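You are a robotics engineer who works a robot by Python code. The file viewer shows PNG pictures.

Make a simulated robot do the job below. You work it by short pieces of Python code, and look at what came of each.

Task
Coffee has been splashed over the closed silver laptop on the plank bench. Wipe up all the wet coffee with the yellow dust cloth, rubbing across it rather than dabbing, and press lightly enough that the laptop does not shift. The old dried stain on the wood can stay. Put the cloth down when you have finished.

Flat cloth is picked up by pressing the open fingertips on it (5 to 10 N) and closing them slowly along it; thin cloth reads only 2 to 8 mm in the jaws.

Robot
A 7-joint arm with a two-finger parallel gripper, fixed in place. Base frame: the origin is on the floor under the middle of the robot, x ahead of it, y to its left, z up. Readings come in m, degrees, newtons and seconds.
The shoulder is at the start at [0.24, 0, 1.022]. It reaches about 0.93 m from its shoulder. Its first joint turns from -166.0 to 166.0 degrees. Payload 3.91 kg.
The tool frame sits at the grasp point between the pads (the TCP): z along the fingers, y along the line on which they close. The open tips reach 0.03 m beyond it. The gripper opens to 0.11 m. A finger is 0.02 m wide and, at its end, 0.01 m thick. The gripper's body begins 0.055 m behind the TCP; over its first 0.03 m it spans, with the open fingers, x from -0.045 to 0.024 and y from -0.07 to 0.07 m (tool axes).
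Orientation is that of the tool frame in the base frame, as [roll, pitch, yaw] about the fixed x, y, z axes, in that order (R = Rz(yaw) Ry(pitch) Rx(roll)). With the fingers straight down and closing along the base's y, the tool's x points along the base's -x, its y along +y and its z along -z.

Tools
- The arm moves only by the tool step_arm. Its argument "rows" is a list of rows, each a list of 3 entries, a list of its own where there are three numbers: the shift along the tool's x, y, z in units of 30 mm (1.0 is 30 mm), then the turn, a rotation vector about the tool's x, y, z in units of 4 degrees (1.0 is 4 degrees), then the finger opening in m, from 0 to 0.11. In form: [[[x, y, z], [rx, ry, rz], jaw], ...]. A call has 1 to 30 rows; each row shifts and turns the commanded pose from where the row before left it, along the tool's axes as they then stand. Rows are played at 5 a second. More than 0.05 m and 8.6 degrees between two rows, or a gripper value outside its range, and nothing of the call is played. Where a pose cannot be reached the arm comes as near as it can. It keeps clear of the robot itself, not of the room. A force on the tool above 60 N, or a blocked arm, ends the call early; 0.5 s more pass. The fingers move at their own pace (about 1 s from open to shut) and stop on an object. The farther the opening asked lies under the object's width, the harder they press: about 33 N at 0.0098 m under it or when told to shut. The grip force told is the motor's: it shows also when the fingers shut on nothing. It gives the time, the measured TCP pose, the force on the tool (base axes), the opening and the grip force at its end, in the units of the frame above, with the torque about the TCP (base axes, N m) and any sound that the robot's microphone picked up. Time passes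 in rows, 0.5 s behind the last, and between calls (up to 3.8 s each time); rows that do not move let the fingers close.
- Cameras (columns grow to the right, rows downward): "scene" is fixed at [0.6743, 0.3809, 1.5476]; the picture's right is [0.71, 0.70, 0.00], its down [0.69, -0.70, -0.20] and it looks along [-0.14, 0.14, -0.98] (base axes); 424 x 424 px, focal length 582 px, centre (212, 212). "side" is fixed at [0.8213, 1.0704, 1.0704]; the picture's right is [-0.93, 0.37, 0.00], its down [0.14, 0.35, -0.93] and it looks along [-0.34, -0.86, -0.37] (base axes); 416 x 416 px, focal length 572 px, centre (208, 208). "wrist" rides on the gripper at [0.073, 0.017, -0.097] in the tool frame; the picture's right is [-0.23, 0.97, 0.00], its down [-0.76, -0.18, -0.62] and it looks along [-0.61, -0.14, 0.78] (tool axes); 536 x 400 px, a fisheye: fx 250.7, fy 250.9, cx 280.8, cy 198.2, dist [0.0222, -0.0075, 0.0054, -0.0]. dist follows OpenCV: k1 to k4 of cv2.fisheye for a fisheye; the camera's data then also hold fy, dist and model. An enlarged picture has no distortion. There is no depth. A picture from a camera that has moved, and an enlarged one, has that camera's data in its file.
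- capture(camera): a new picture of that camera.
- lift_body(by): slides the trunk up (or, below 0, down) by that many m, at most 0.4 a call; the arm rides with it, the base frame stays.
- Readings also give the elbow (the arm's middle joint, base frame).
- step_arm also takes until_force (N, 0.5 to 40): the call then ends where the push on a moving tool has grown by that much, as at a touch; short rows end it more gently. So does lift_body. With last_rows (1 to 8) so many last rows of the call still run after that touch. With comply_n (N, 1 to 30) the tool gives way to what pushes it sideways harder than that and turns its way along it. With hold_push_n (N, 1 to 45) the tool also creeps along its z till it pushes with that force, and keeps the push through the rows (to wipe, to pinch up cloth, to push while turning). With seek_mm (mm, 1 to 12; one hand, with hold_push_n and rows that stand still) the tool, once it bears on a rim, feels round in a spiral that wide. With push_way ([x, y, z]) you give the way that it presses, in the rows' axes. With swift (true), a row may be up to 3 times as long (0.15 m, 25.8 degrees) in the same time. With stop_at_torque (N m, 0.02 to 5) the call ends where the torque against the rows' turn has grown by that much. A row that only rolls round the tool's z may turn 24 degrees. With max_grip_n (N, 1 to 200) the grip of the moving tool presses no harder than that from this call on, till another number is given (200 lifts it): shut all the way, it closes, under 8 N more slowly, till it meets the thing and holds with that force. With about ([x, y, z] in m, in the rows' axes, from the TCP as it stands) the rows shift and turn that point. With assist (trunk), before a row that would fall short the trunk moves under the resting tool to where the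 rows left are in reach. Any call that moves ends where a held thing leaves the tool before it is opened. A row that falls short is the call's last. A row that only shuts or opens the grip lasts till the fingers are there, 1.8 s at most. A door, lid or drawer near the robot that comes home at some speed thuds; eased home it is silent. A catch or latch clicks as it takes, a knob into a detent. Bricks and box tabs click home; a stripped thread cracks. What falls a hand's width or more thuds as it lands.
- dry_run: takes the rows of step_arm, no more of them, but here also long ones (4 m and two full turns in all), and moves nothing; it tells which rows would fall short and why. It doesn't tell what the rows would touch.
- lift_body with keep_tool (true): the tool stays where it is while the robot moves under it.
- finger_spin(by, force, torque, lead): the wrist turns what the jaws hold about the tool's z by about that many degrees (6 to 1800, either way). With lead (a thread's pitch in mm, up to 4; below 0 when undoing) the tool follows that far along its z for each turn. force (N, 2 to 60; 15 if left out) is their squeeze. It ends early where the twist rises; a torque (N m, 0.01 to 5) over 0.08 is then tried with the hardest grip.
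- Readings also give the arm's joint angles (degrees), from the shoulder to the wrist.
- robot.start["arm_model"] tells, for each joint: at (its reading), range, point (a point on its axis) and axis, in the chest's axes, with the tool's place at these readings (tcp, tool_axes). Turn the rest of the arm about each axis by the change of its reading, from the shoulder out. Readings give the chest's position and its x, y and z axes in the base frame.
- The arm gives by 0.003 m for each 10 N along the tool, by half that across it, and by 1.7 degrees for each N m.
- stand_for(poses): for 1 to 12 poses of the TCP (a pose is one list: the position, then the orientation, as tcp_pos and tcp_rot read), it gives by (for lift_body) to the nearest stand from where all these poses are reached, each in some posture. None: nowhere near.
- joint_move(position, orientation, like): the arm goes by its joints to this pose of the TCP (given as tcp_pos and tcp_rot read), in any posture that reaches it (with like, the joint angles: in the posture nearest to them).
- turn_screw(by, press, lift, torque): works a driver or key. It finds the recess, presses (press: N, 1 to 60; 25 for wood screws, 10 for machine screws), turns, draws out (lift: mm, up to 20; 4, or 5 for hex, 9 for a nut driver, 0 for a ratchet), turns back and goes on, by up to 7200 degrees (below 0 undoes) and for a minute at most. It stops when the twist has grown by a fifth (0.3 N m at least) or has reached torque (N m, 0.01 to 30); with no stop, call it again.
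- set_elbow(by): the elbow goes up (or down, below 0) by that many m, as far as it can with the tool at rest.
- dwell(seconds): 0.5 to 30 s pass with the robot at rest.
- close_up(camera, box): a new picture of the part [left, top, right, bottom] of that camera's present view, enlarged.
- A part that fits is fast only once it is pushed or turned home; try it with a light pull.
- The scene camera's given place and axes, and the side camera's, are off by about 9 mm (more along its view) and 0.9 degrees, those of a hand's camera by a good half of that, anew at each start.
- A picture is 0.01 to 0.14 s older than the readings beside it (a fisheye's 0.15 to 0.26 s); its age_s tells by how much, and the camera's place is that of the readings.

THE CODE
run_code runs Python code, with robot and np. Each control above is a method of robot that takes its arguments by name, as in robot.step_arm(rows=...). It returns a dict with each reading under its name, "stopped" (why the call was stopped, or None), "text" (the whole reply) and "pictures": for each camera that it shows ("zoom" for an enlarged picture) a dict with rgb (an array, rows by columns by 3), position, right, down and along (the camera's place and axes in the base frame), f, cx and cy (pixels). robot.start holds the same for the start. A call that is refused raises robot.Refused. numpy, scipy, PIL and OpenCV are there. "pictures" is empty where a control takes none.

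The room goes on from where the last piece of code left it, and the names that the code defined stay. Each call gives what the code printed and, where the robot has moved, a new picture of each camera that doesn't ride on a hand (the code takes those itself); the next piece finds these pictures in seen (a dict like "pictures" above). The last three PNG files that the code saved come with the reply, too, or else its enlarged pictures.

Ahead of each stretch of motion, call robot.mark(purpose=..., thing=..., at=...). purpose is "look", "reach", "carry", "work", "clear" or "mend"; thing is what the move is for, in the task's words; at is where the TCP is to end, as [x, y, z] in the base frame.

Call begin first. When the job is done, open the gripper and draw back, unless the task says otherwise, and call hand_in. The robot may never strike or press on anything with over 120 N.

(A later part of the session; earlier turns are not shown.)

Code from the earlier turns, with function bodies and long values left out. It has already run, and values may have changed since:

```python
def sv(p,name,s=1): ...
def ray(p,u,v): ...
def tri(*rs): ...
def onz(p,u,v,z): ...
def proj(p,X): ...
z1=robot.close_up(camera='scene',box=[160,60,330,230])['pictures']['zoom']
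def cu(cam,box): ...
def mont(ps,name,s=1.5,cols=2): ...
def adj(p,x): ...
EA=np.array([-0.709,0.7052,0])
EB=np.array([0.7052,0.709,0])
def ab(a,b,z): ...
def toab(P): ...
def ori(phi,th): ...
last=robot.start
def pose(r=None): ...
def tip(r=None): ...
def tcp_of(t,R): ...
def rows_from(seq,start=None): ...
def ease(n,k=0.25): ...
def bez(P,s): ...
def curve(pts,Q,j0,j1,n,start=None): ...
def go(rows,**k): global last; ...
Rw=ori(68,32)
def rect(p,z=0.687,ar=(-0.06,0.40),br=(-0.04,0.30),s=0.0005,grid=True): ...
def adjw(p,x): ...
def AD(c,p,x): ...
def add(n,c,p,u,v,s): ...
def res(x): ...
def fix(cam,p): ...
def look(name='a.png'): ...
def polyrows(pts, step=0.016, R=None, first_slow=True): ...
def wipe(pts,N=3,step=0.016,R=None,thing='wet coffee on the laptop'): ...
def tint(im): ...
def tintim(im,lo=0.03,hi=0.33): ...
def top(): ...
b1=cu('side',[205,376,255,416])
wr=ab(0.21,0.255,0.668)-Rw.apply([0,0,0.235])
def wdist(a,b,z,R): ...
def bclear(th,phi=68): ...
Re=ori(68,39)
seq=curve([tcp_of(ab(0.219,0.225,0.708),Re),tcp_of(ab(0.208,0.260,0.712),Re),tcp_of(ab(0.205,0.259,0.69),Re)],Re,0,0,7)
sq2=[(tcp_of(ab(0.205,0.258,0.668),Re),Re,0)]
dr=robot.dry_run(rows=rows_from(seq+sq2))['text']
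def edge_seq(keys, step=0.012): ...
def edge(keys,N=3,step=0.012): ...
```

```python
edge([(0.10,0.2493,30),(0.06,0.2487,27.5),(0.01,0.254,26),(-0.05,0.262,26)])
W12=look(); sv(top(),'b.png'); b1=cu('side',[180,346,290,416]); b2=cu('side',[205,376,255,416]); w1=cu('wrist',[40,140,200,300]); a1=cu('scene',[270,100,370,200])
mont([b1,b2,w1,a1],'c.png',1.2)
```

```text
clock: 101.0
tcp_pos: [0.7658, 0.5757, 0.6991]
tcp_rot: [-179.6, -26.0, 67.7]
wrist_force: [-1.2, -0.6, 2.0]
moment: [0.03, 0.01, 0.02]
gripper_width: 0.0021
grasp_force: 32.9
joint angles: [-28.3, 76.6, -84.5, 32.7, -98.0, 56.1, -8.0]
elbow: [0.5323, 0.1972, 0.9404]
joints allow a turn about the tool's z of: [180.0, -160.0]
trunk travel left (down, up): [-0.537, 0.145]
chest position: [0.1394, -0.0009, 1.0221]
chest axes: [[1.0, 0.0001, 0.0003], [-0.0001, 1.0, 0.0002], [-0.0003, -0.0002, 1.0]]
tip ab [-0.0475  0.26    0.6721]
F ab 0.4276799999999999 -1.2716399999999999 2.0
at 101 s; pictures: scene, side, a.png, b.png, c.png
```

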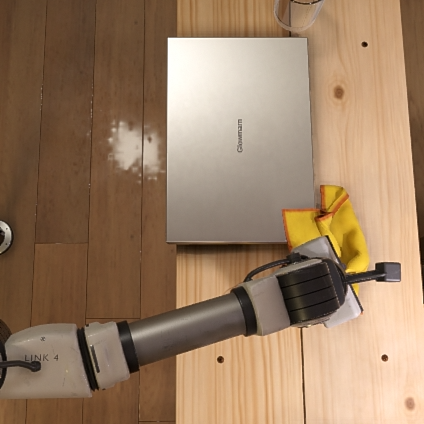

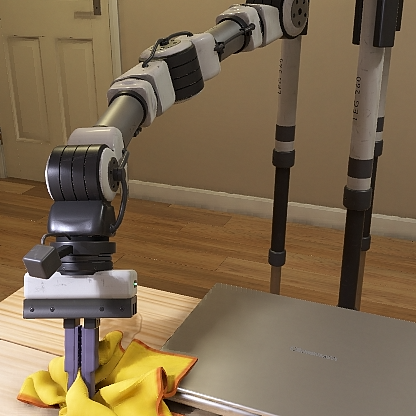

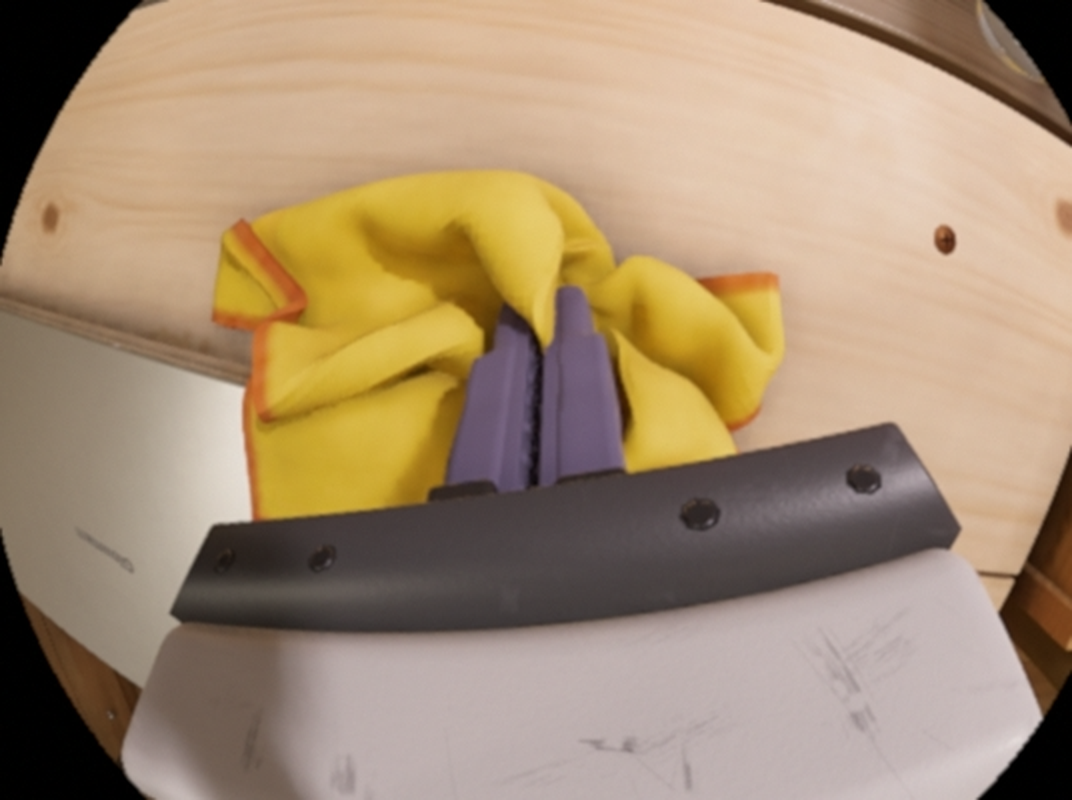

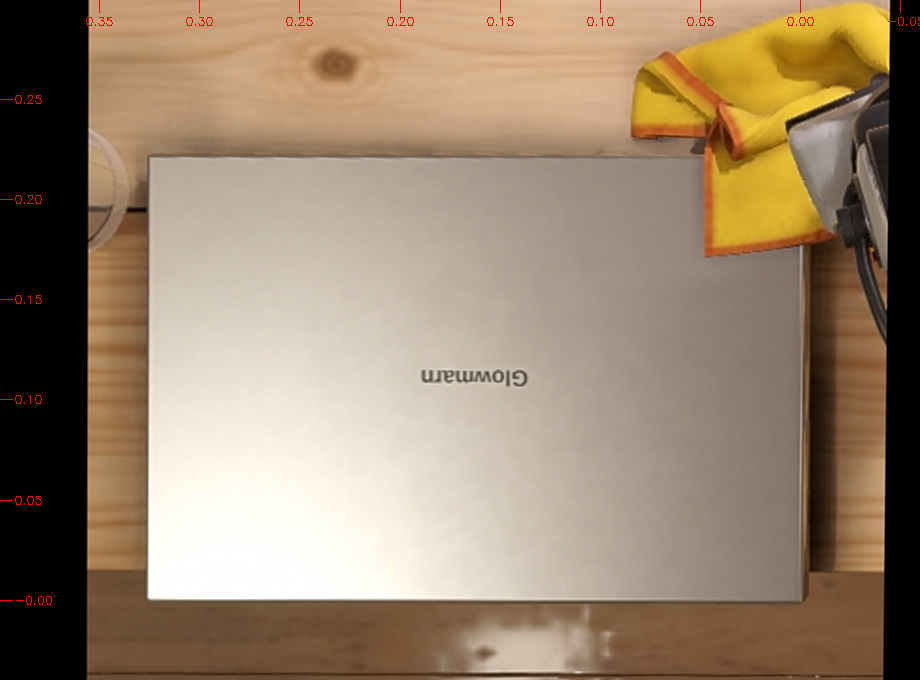

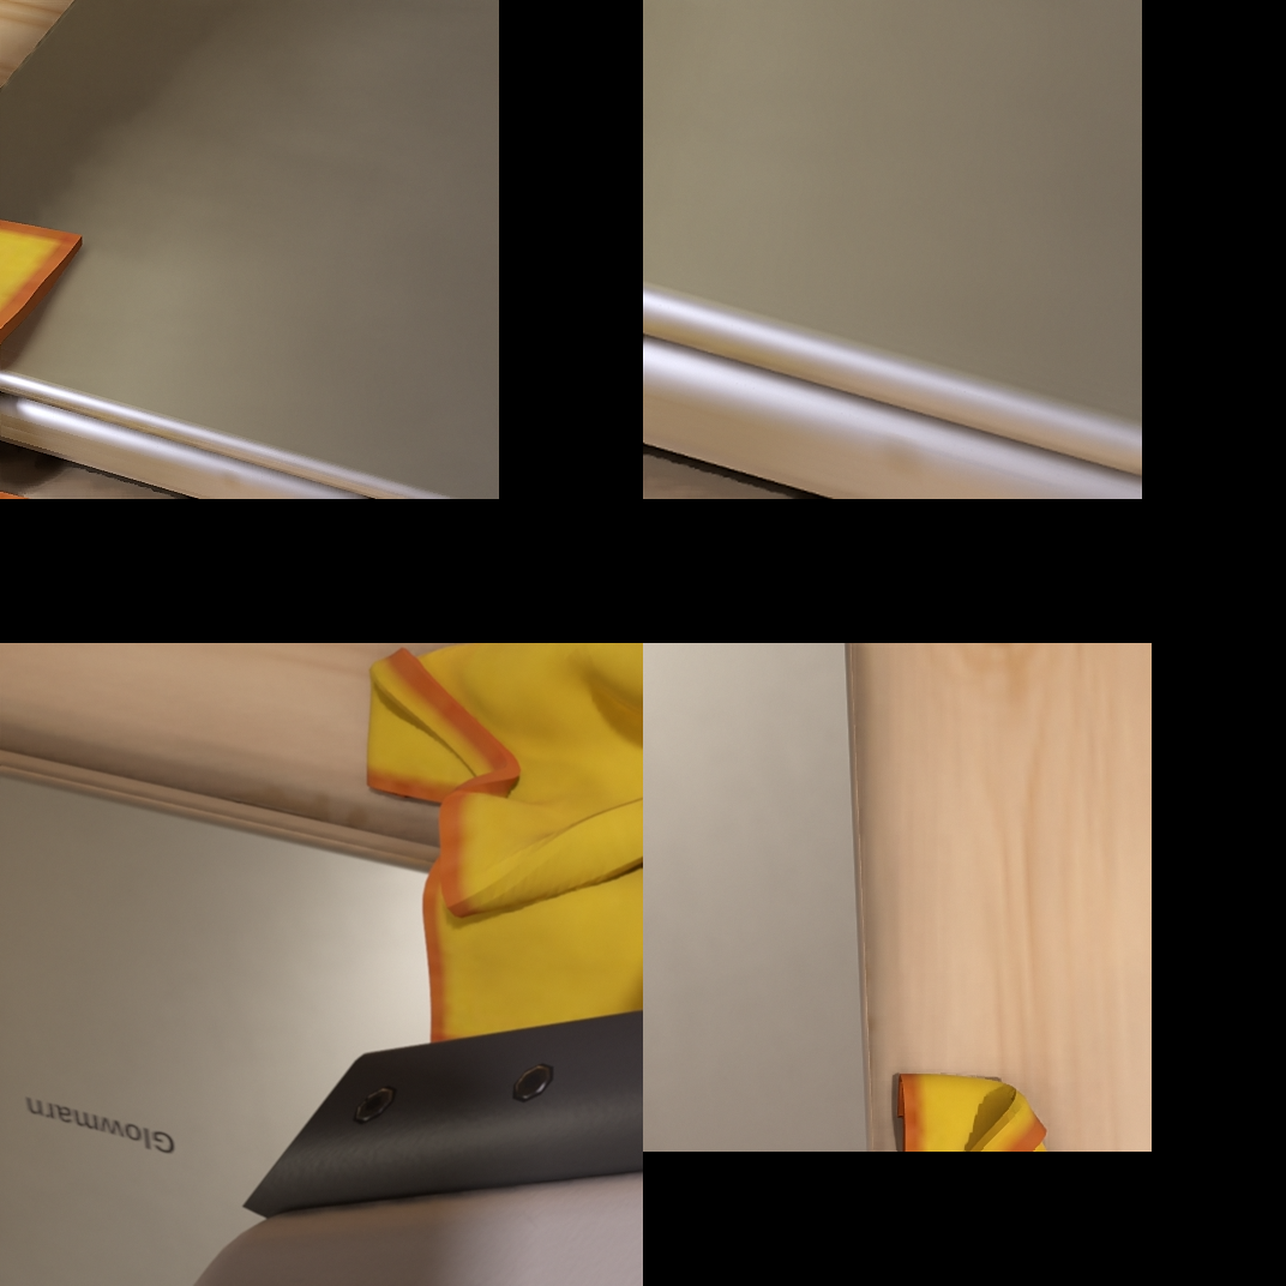

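```python
w1=cu('wrist',[70,150,130,210]); w2=cu('wrist',[30,135,90,195]); w3=cu('wrist',[0,125,50,175]); a1=cu('scene',[295,140,335,180])
mont([w1,w2,w3,a1],'a.png',1.2)
T=[cu('scene',[x_,y_,x_+85,y_+85]) for y_ in (35,100,165) for x_ in (160,240)]
mont([T[i] for i in (0,2,4,1,3,5)],'b.png',1.1,cols=3)
zn=cu('scene',[160,60,330,230])
for r_ in (20,60,400,420):
    f=lambda p:[int(np.argmax(np.abs(np.diff(p['rgb'][r_-3:r_+3,lo:hi,2].astype(float).mean(0)))))+lo for lo,hi in((5,30),(360,400))]
    print(r_,f(z1),f(zn))
```

```text
20 [18, 369] [18, 369]
60 [18, 370] [18, 370]
400 [16, 389] [16, 379]
420 [16, 390] [13, 391]
at 101 s; pictures: a.png, b.png
```

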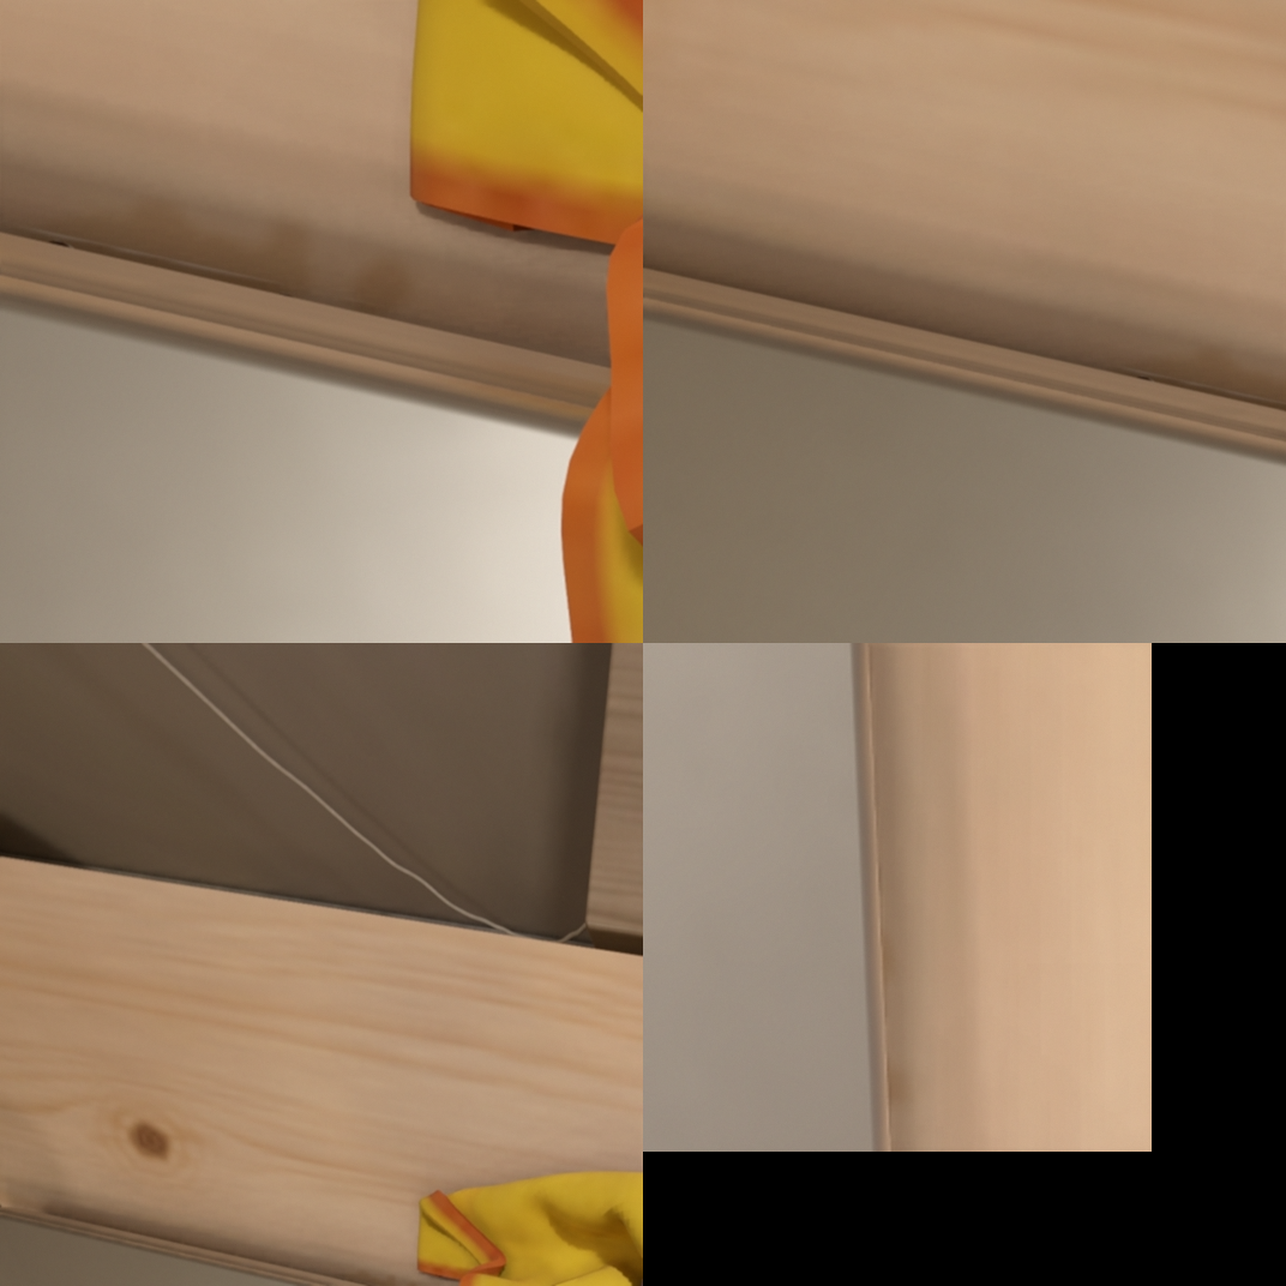

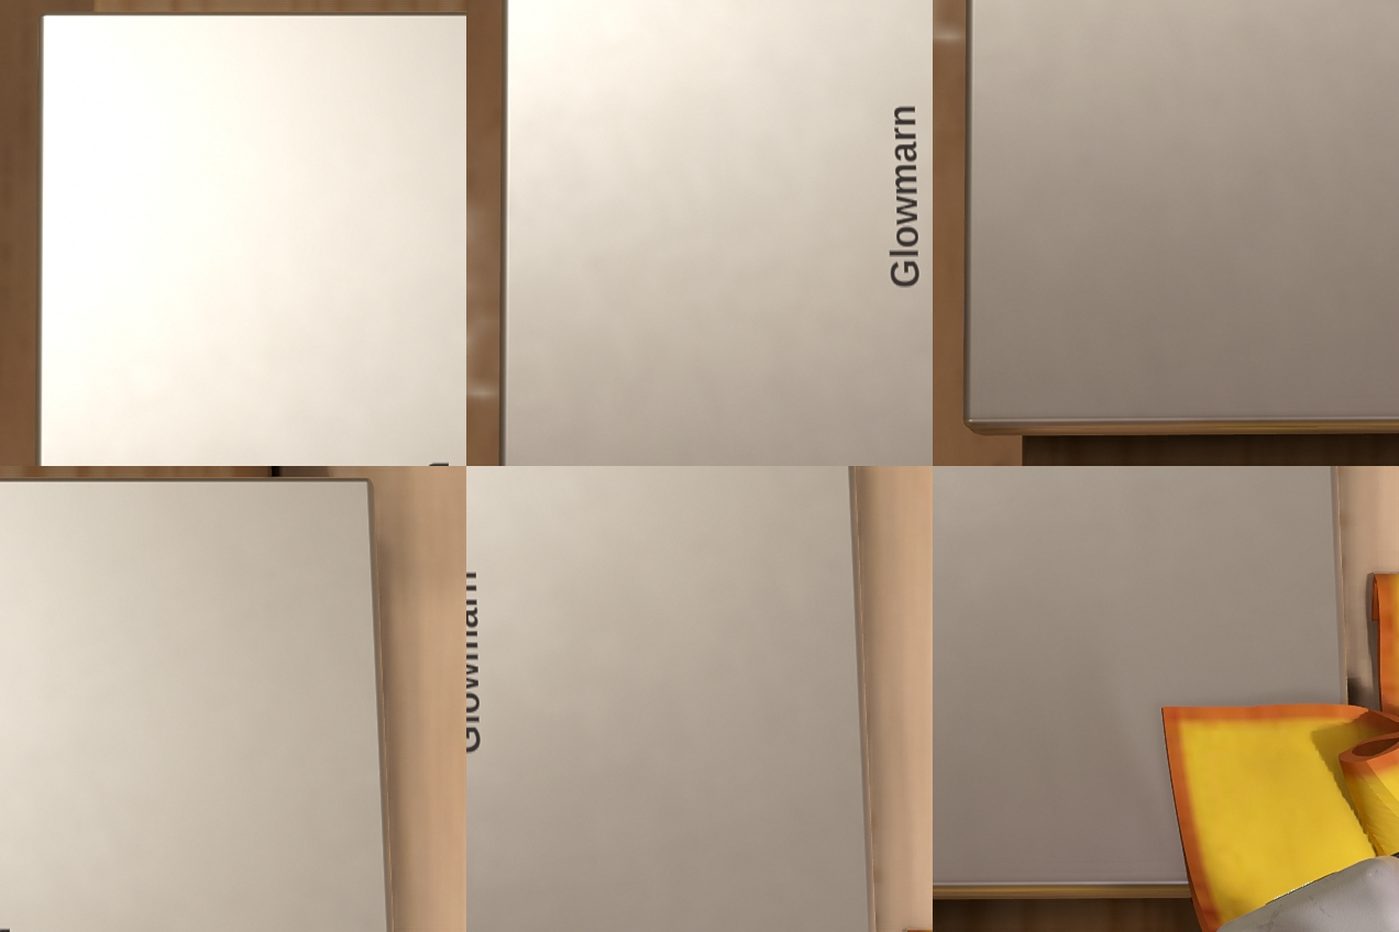

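```python
w1=cu('wrist',[66,160,106,200]); im=w1['rgb'].astype(np.float32)
sv(np.clip((im-40)*1.7,0,255).astype(np.uint8),'a.png',2)
print(toab(onz(fix('wrist',W12),75.5,172.5,0.664)),toab(fix('wrist',W12)['position']))
```

```text
[0.1319 0.2204 0.664 ] [-0.0629  0.2757  0.8206]
at 101 s; pictures: a.png
```

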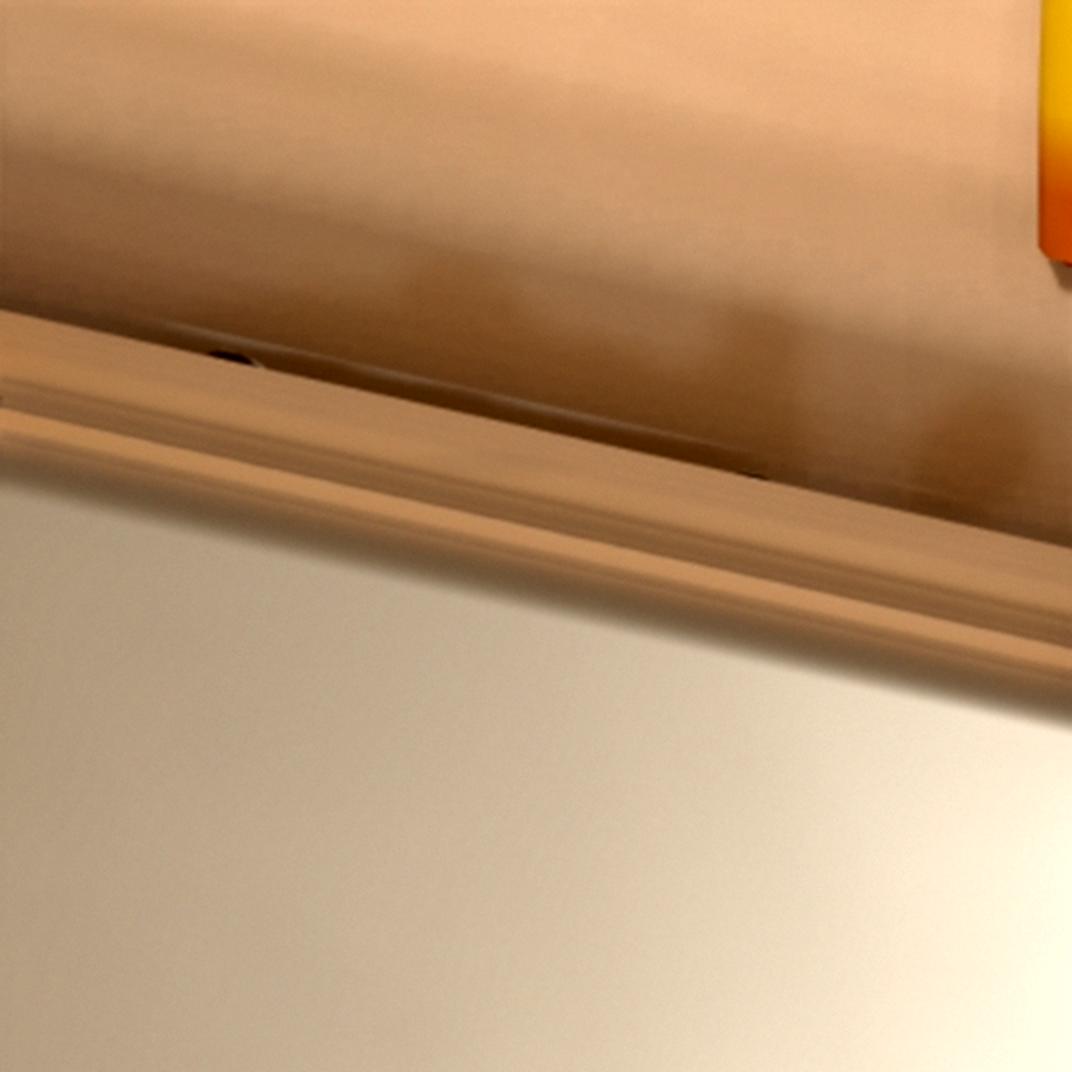

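```python
def edge_seq(keys,step=0.012):
    t=toab(tip()); th0=-last['tcp_rot'][1]; K=np.array([[t[0],t[1],th0,last['tcp_rot'][2]]]+[list(k) for k in keys]); seq=[]
    for i in range(len(K)-1):
        n=max(1,int(np.ceil(np.linalg.norm((K[i+1]-K[i])[:2])/step)))
        for j in range(1,n+1):
            k=K[i]+(K[i+1]-K[i])*j/n; R=ori(k[3],k[2]); z=t[2]+0.009*(np.sin(np.radians(k[2]))-np.sin(np.radians(th0)))
            seq.append((tcp_of(ab(k[0],k[1],z),R),R,0))
    return seq
keys=[(-0.075,0.28,32,64),(-0.08,0.305,38,60),(-0.06,0.322,42,58)]
for k in keys+[(0.0,0.32,43,58),(0.06,0.305,42,60),(0.11,0.275,37,62),(0.17,0.262,37,62)]: print(k,wdist(k[0],k[1],0.674,ori(k[3],k[2])))
dr=robot.dry_run(rows=rows_from(edge_seq(keys)))['text'];print(dr)
if 'every row' in dr:
    edge(keys,2)
    W13=look(); sv(rect(fix('scene',cu('scene',[200,90,424,314])),0.665,ar=(-0.16,0.26),br=(0.1,0.4)),'b.png'); sv(cu('side',[0,226,190,416]),'c.png',1.8)
```

```text
(-0.075, 0.28, 32, 64) 0.7105290695461137
(-0.08, 0.305, 38, 60) 0.7166147083757978
(-0.06, 0.322, 42, 58) 0.7219137544286321
(0.0, 0.32, 43, 58) 0.7195215903775577
(0.06, 0.305, 42, 60) 0.7145541788372478
(0.11, 0.275, 37, 62) 0.7078099189915734
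(0.17, 0.262, 37, 62) 0.7112940395835373
every row is in reach
clock: 103.4
tcp_pos: [0.8131, 0.6056, 0.6973]
tcp_rot: [179.4, -42.0, 58.4]
wrist_force: [-0.8, 0.2, 0.8]
moment: [-0.01, -0.01, 0.01]
gripper_width: 0.0021
grasp_force: 32.8
joint angles: [-33.2, 74.5, -82.6, 22.1, -100.6, 36.3, -3.8]
elbow: [0.5111, 0.2219, 0.9306]
joints allow a turn about the tool's z of: [190.0, -170.0]
trunk travel left (down, up): [-0.537, 0.145]
chest position: [0.1397, -0.0009, 1.022]
chest axes: [[1.0, 0.0001, -0.0001], [-0.0001, 1.0, 0.0002], [0.0001, -0.0002, 1.0]]
tip ab [-0.0609  0.3221  0.675 ]
F ab 0.7082400000000001 -0.4223600000000001 0.8
at 103 s; pictures: scene, side, a.png, b.png, c.png
```

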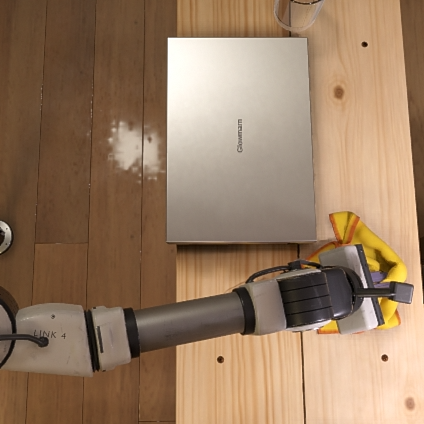

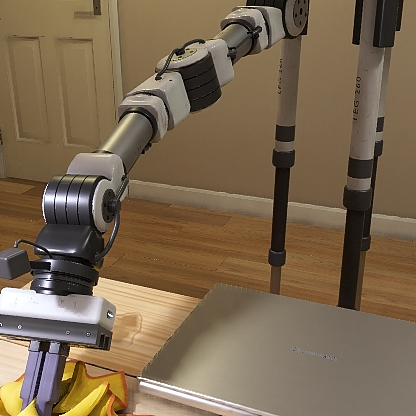

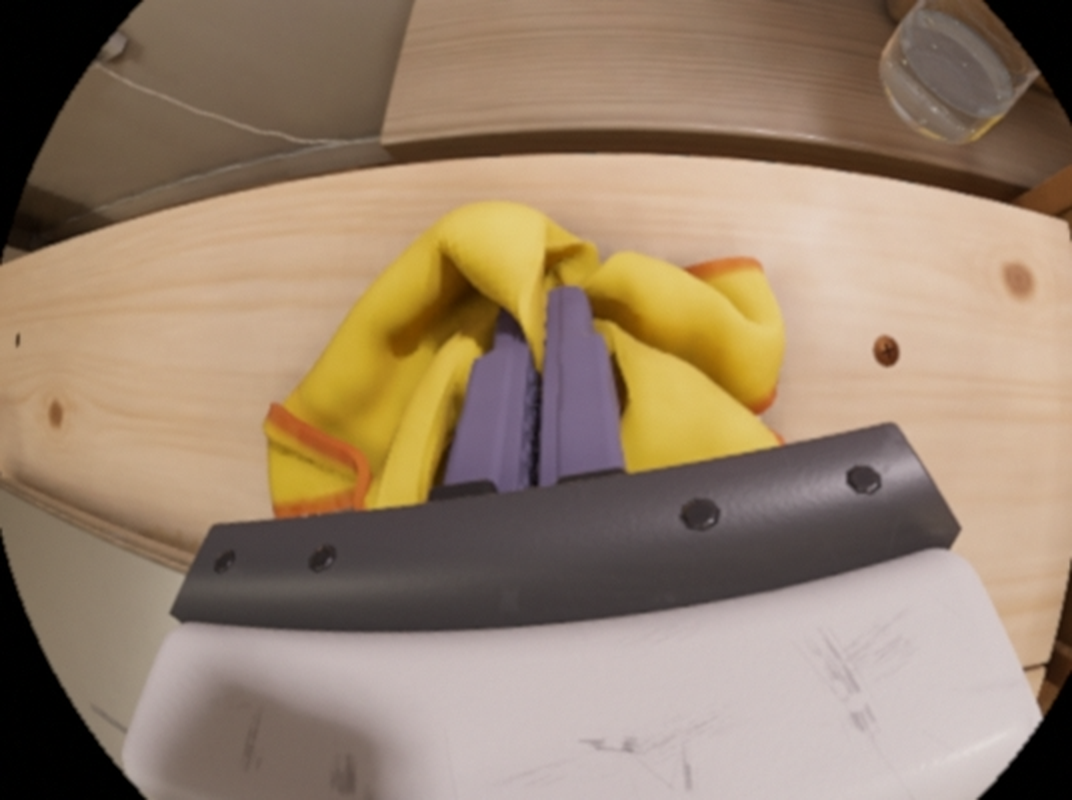

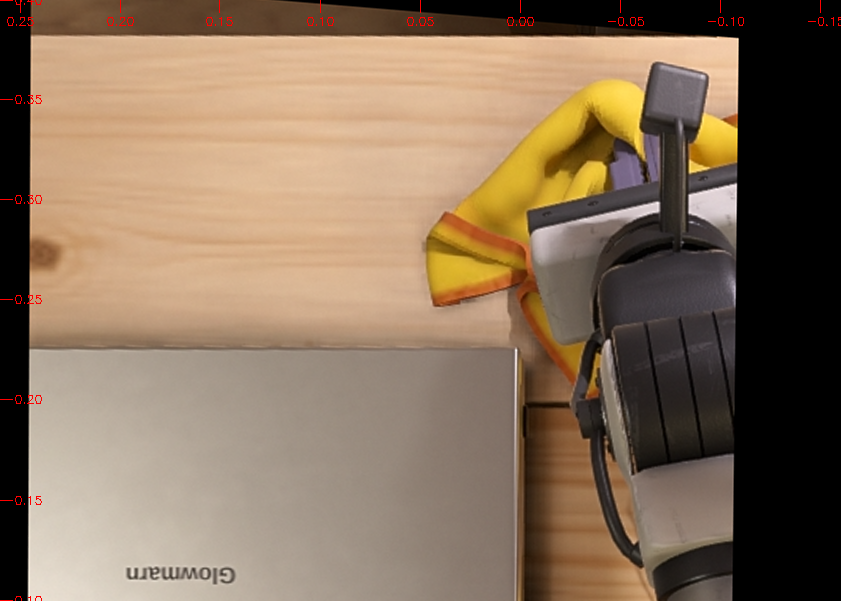

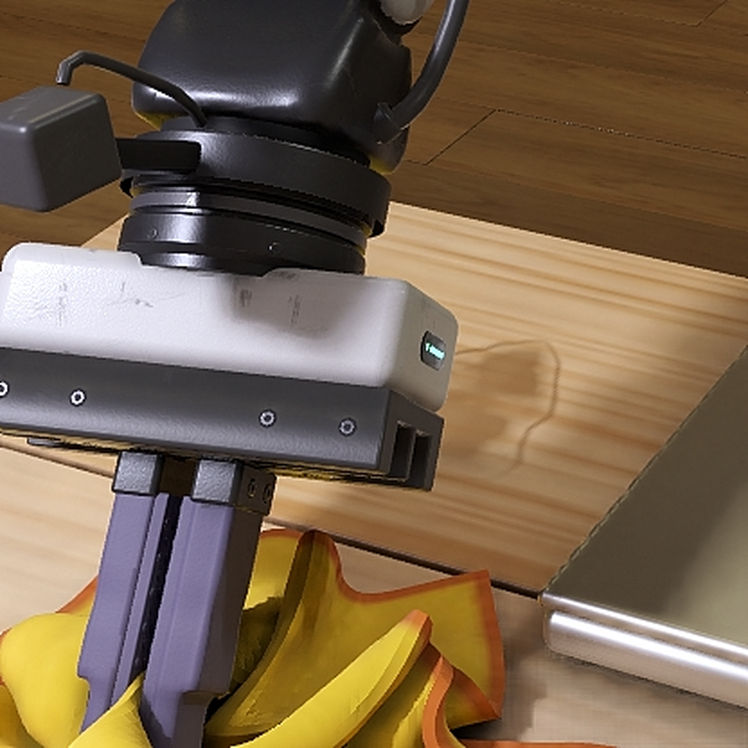

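```python
C0=cu('wrist',[40,240,100,300])
keys=[(0.0,0.318,43,58),(0.07,0.303,42,60)]
edge(keys,2,0.011)
W14=look(); sv(rect(fix('scene',cu('scene',[200,70,424,294])),0.665,ar=(-0.12,0.30),br=(0.1,0.4)),'b.png'); mont([C0,cu('side',[80,226,270,416])],'c.png',1.5)
```

```text
clock: 106.5
tcp_pos: [0.707, 0.6845, 0.6971]
tcp_rot: [179.4, -42.1, 60.1]
wrist_force: [-0.3, -0.2, 2.9]
moment: [0.01, -0.02, 0.02]
gripper_width: 0.0021
grasp_force: 33.4
joint angles: [-39.4, 75.3, -89.4, 29.9, -109.9, 36.5, 17.1]
elbow: [0.4871, 0.2477, 0.9309]
joints allow a turn about the tool's z of: [160.0, -190.0]
trunk travel left (down, up): [-0.537, 0.145]
chest position: [0.1395, -0.001, 1.0221]
chest axes: [[1.0, 0.0, 0.0002], [0.0, 1.0, 0.0002], [-0.0002, -0.0002, 1.0]]
tip ab [0.0705 0.3032 0.6748]
F ab 0.07165999999999996 -0.35336 2.9
at 107 s; pictures: scene, side, a.png, b.png, c.png
```

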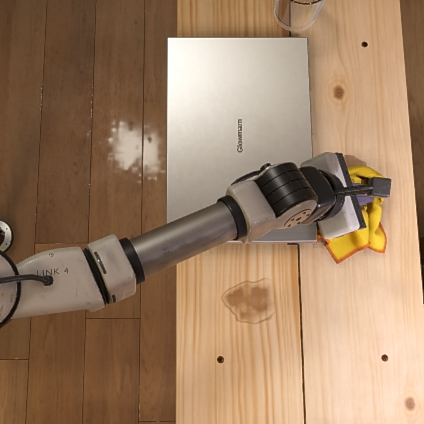

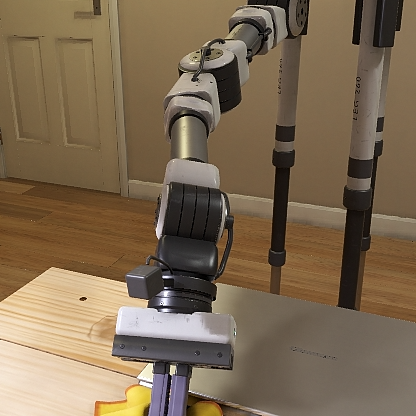

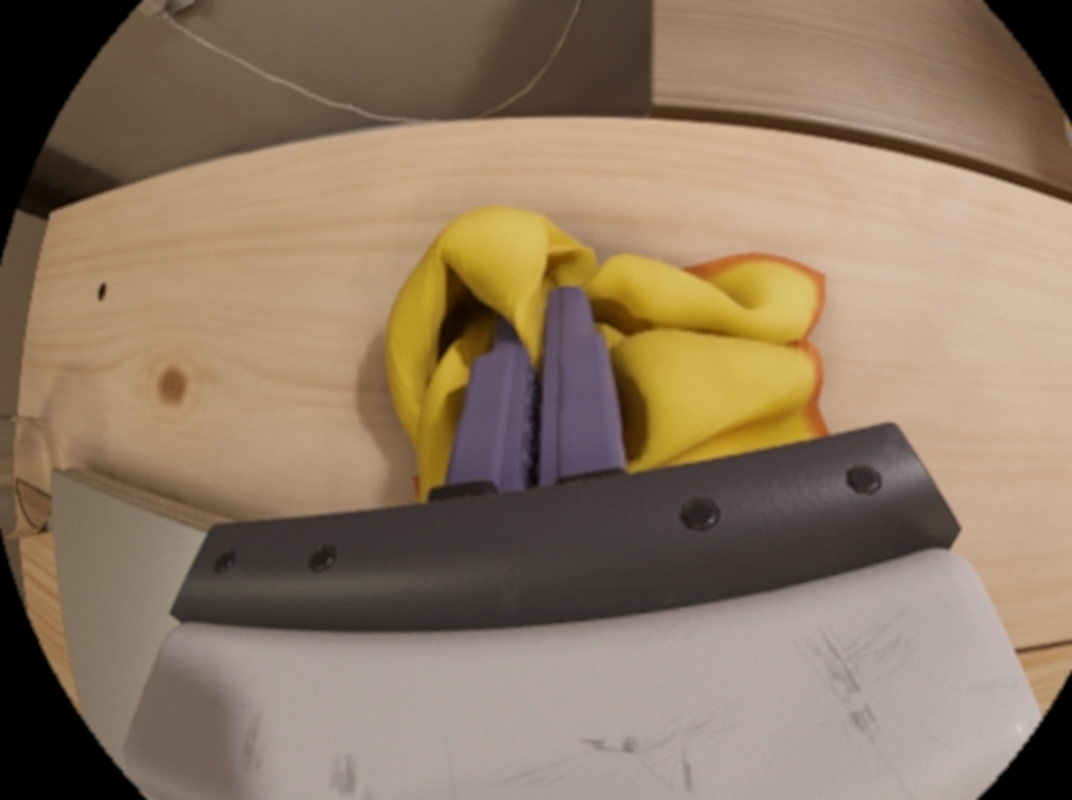

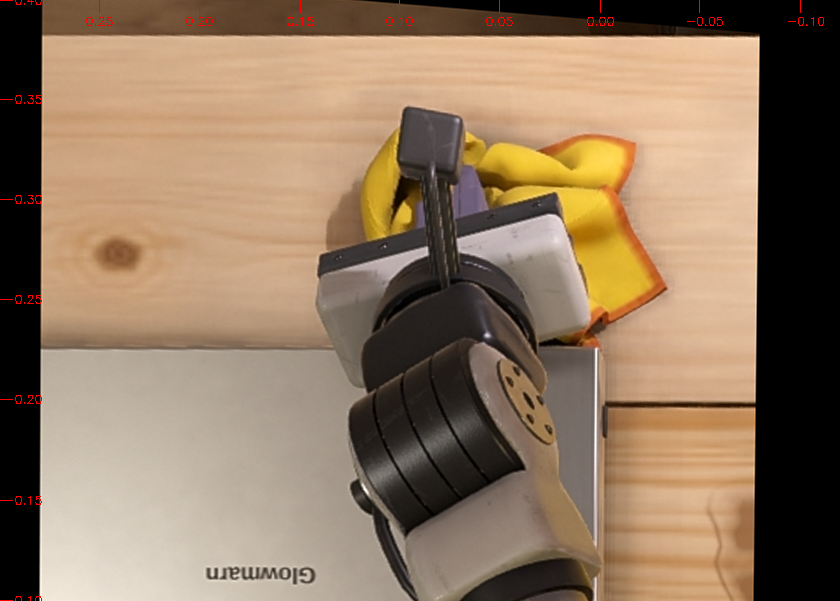

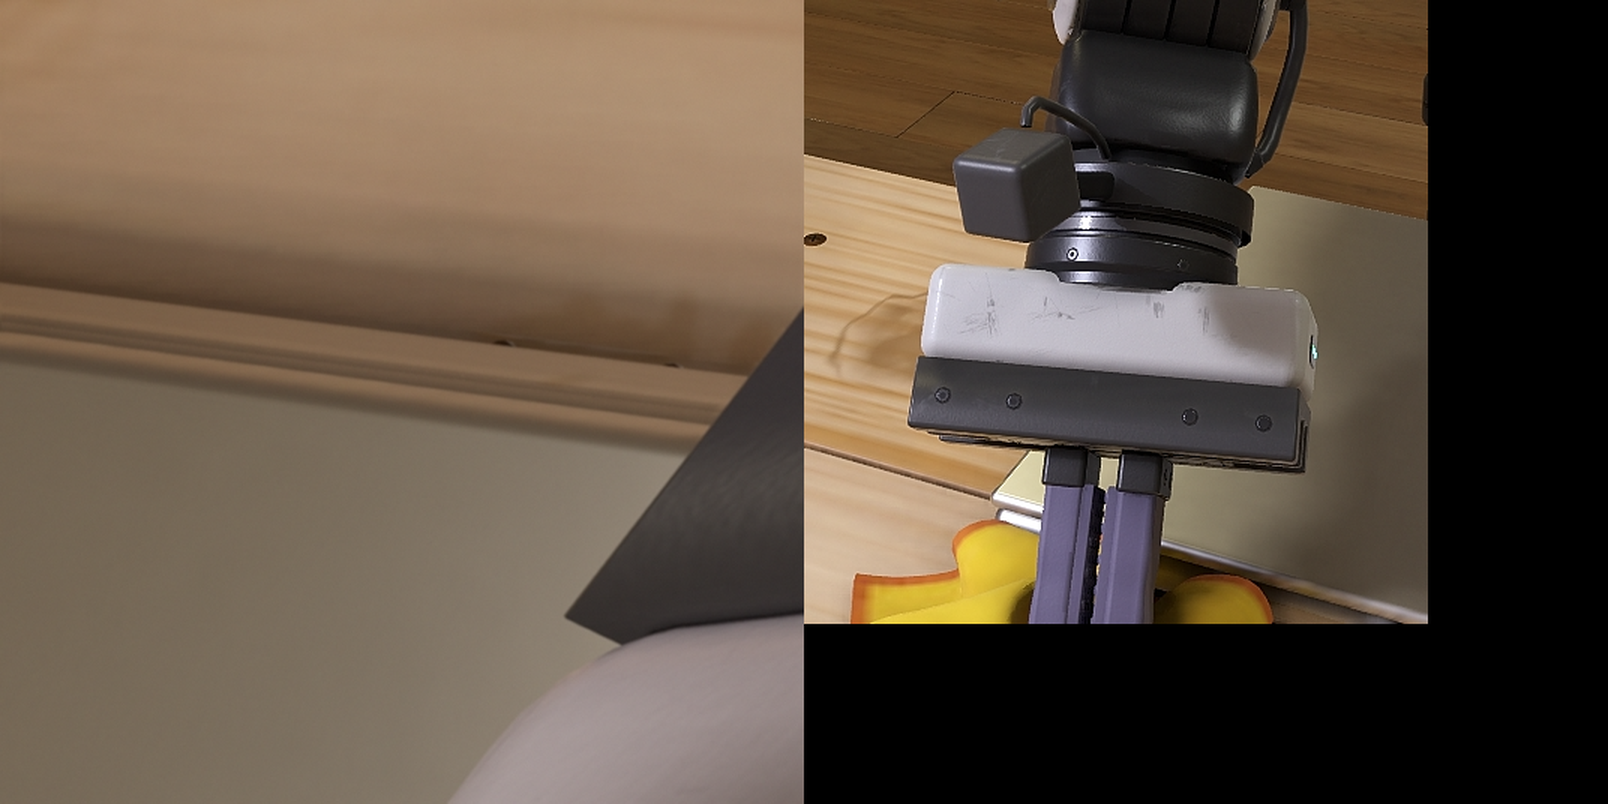

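```python
keys=[(0.12,0.282,39,62),(0.20,0.272,41,64)]
print([wdist(k[0],k[1],0.674,ori(k[3],k[2])) for k in keys])
edge(keys,2,0.009)
W15=look(); sv(rect(fix('scene',cu('scene',[200,20,424,244])),0.665,ar=(-0.05,0.37),br=(0.1,0.4)),'b.png'); sv(cu('side',[226,226,416,416]),'c.png',1.8)
```

```text
[np.float64(0.711564397703641), np.float64(0.7198618885564916)]
clock: 110.0
tcp_pos: [0.5967, 0.753, 0.6988]
tcp_rot: [-179.5, -40.7, 63.9]
wrist_force: [1.7, 0.5, 1.3]
moment: [-0.01, -0.03, 0.04]
gripper_width: 0.0021
grasp_force: 32.7
joint angles: [-52.7, 75.9, -88.9, 23.2, -109.0, 38.1, 19.4]
elbow: [0.4221, 0.2957, 0.9359]
joints allow a turn about the tool's z of: [150.0, -190.0]
trunk travel left (down, up): [-0.537, 0.145]
chest position: [0.1396, -0.0009, 1.022]
chest axes: [[1.0, 0.0, 0.0], [0.0, 1.0, 0.0002], [0.0, -0.0002, 1.0]]
tip ab [0.1987 0.2729 0.6761]
F ab -0.8526999999999998 1.5533400000000002 1.3
at 110 s; pictures: scene, side, a.png, b.png, c.png
```

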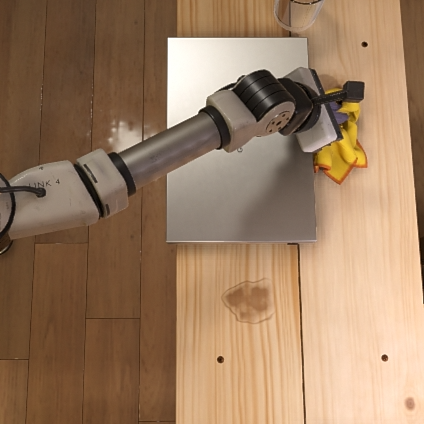

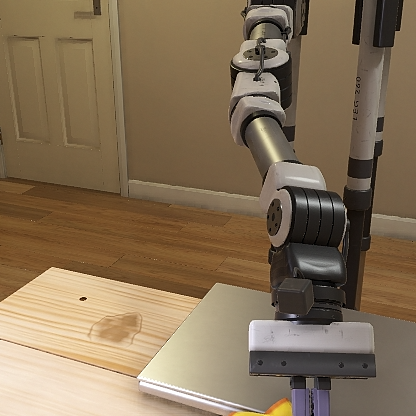

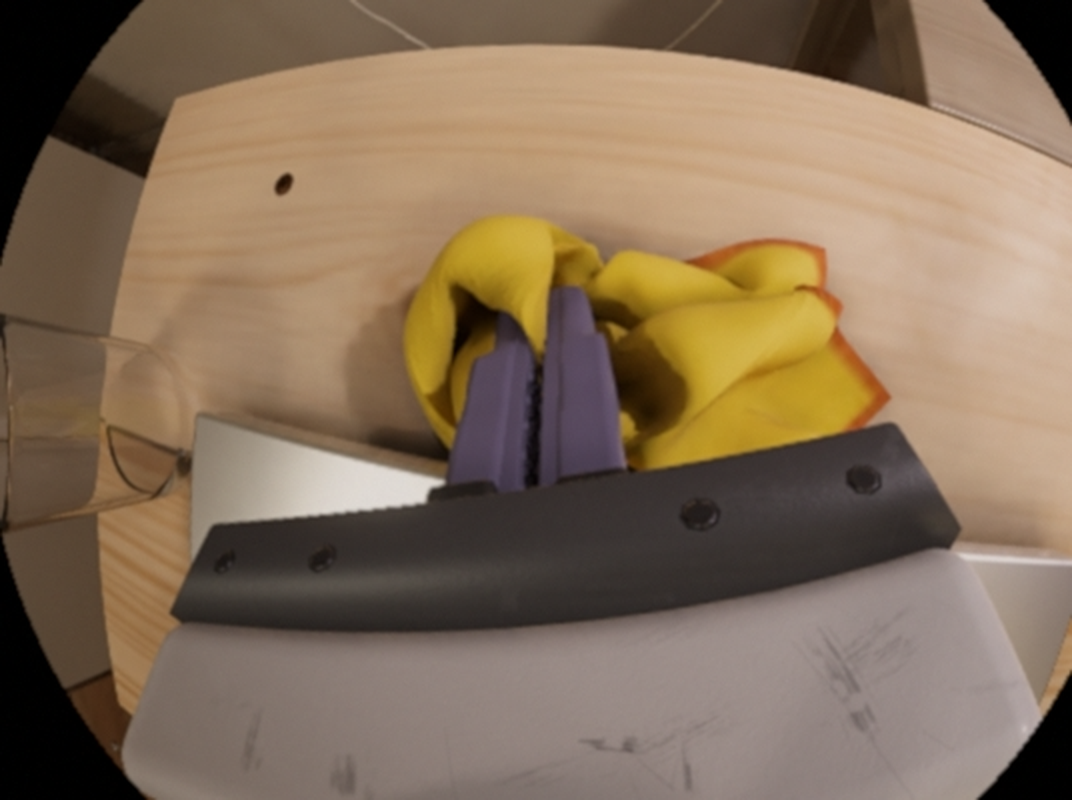

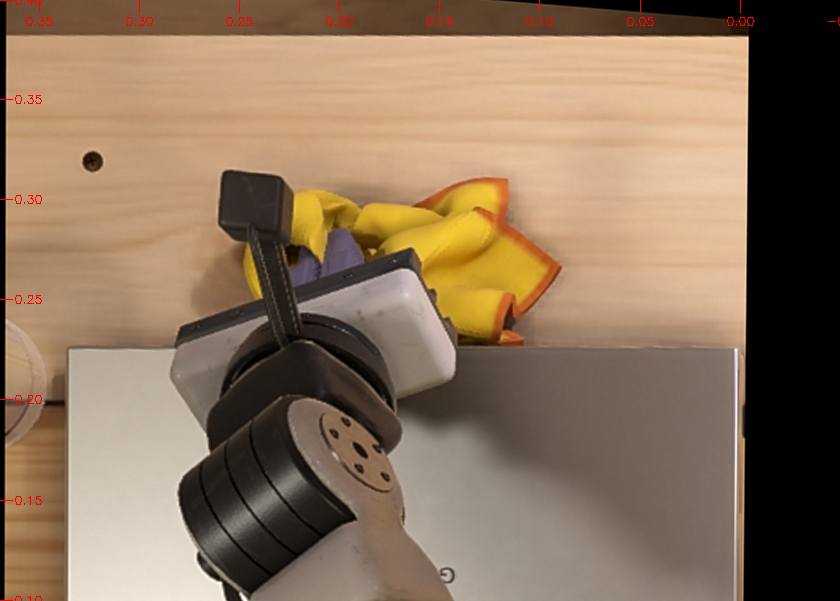

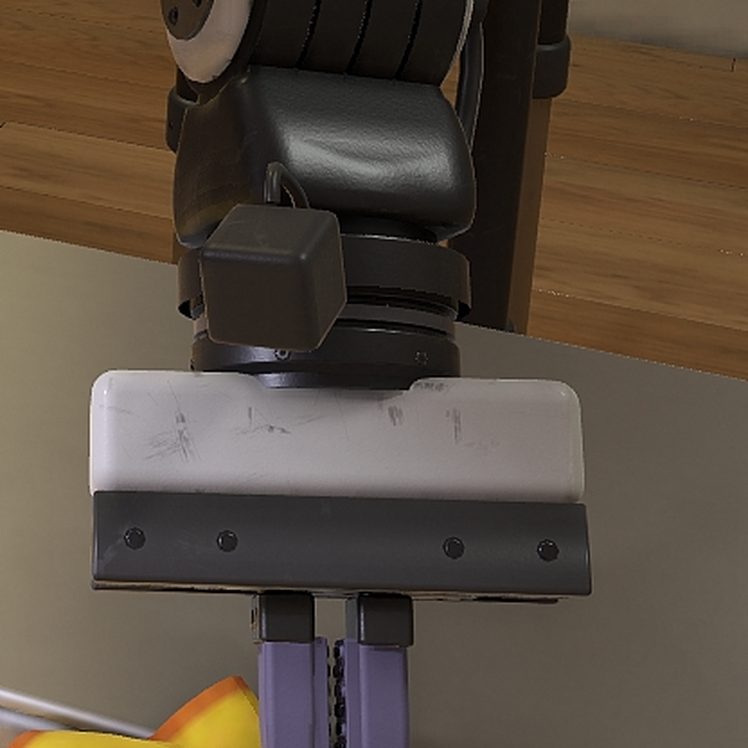

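```python
keys=[(0.15,0.267,36.5,65),(0.07,0.263,31,66),(0.02,0.265,29,67),(-0.04,0.27,29,68)]
edge(keys,2,0.009)
W16=look(); sv(rect(fix('scene',cu('scene',[200,70,424,294])),0.665,ar=(-0.12,0.30),br=(0.1,0.4)),'b.png')
def wzoom(a,b,z,h,W):
    u,v=proj(fix('wrist',W),ab(a,b,z)); return cu('wrist',[int(max(0,u-h)),int(v-h),int(u+h),int(v+h)])
en=lambda p:np.clip((p['rgb'].astype(np.float32)-40)*1.6,0,255).astype(np.uint8)
mont([en(wzoom(0.115,0.222,0.664,22,W16)),en(wzoom(0.17,0.222,0.664,22,W16))],'c.png',1.5)
```

```text
clock: 116.1
tcp_pos: [0.7656, 0.5874, 0.699]
tcp_rot: [-179.9, -29.5, 67.9]
wrist_force: [-1.1, 0.6, 2.0]
moment: [0.01, -0.02, -0.04]
gripper_width: 0.0021
grasp_force: 33.3
joint angles: [-27.9, 76.3, -85.5, 34.2, -97.9, 51.8, -6.9]
elbow: [0.5322, 0.1985, 0.9374]
joints allow a turn about the tool's z of: [180.0, -160.0]
trunk travel left (down, up): [-0.537, 0.145]
chest position: [0.1395, -0.0009, 1.0221]
chest axes: [[1.0, 0.0001, 0.0002], [-0.0001, 1.0, 0.0002], [-0.0002, -0.0002, 1.0]]
tip ab [-0.0386  0.2697  0.6729]
F ab 1.20302 -0.35032000000000013 2.0
at 116 s; pictures: scene, side, a.png, b.png, c.png
```

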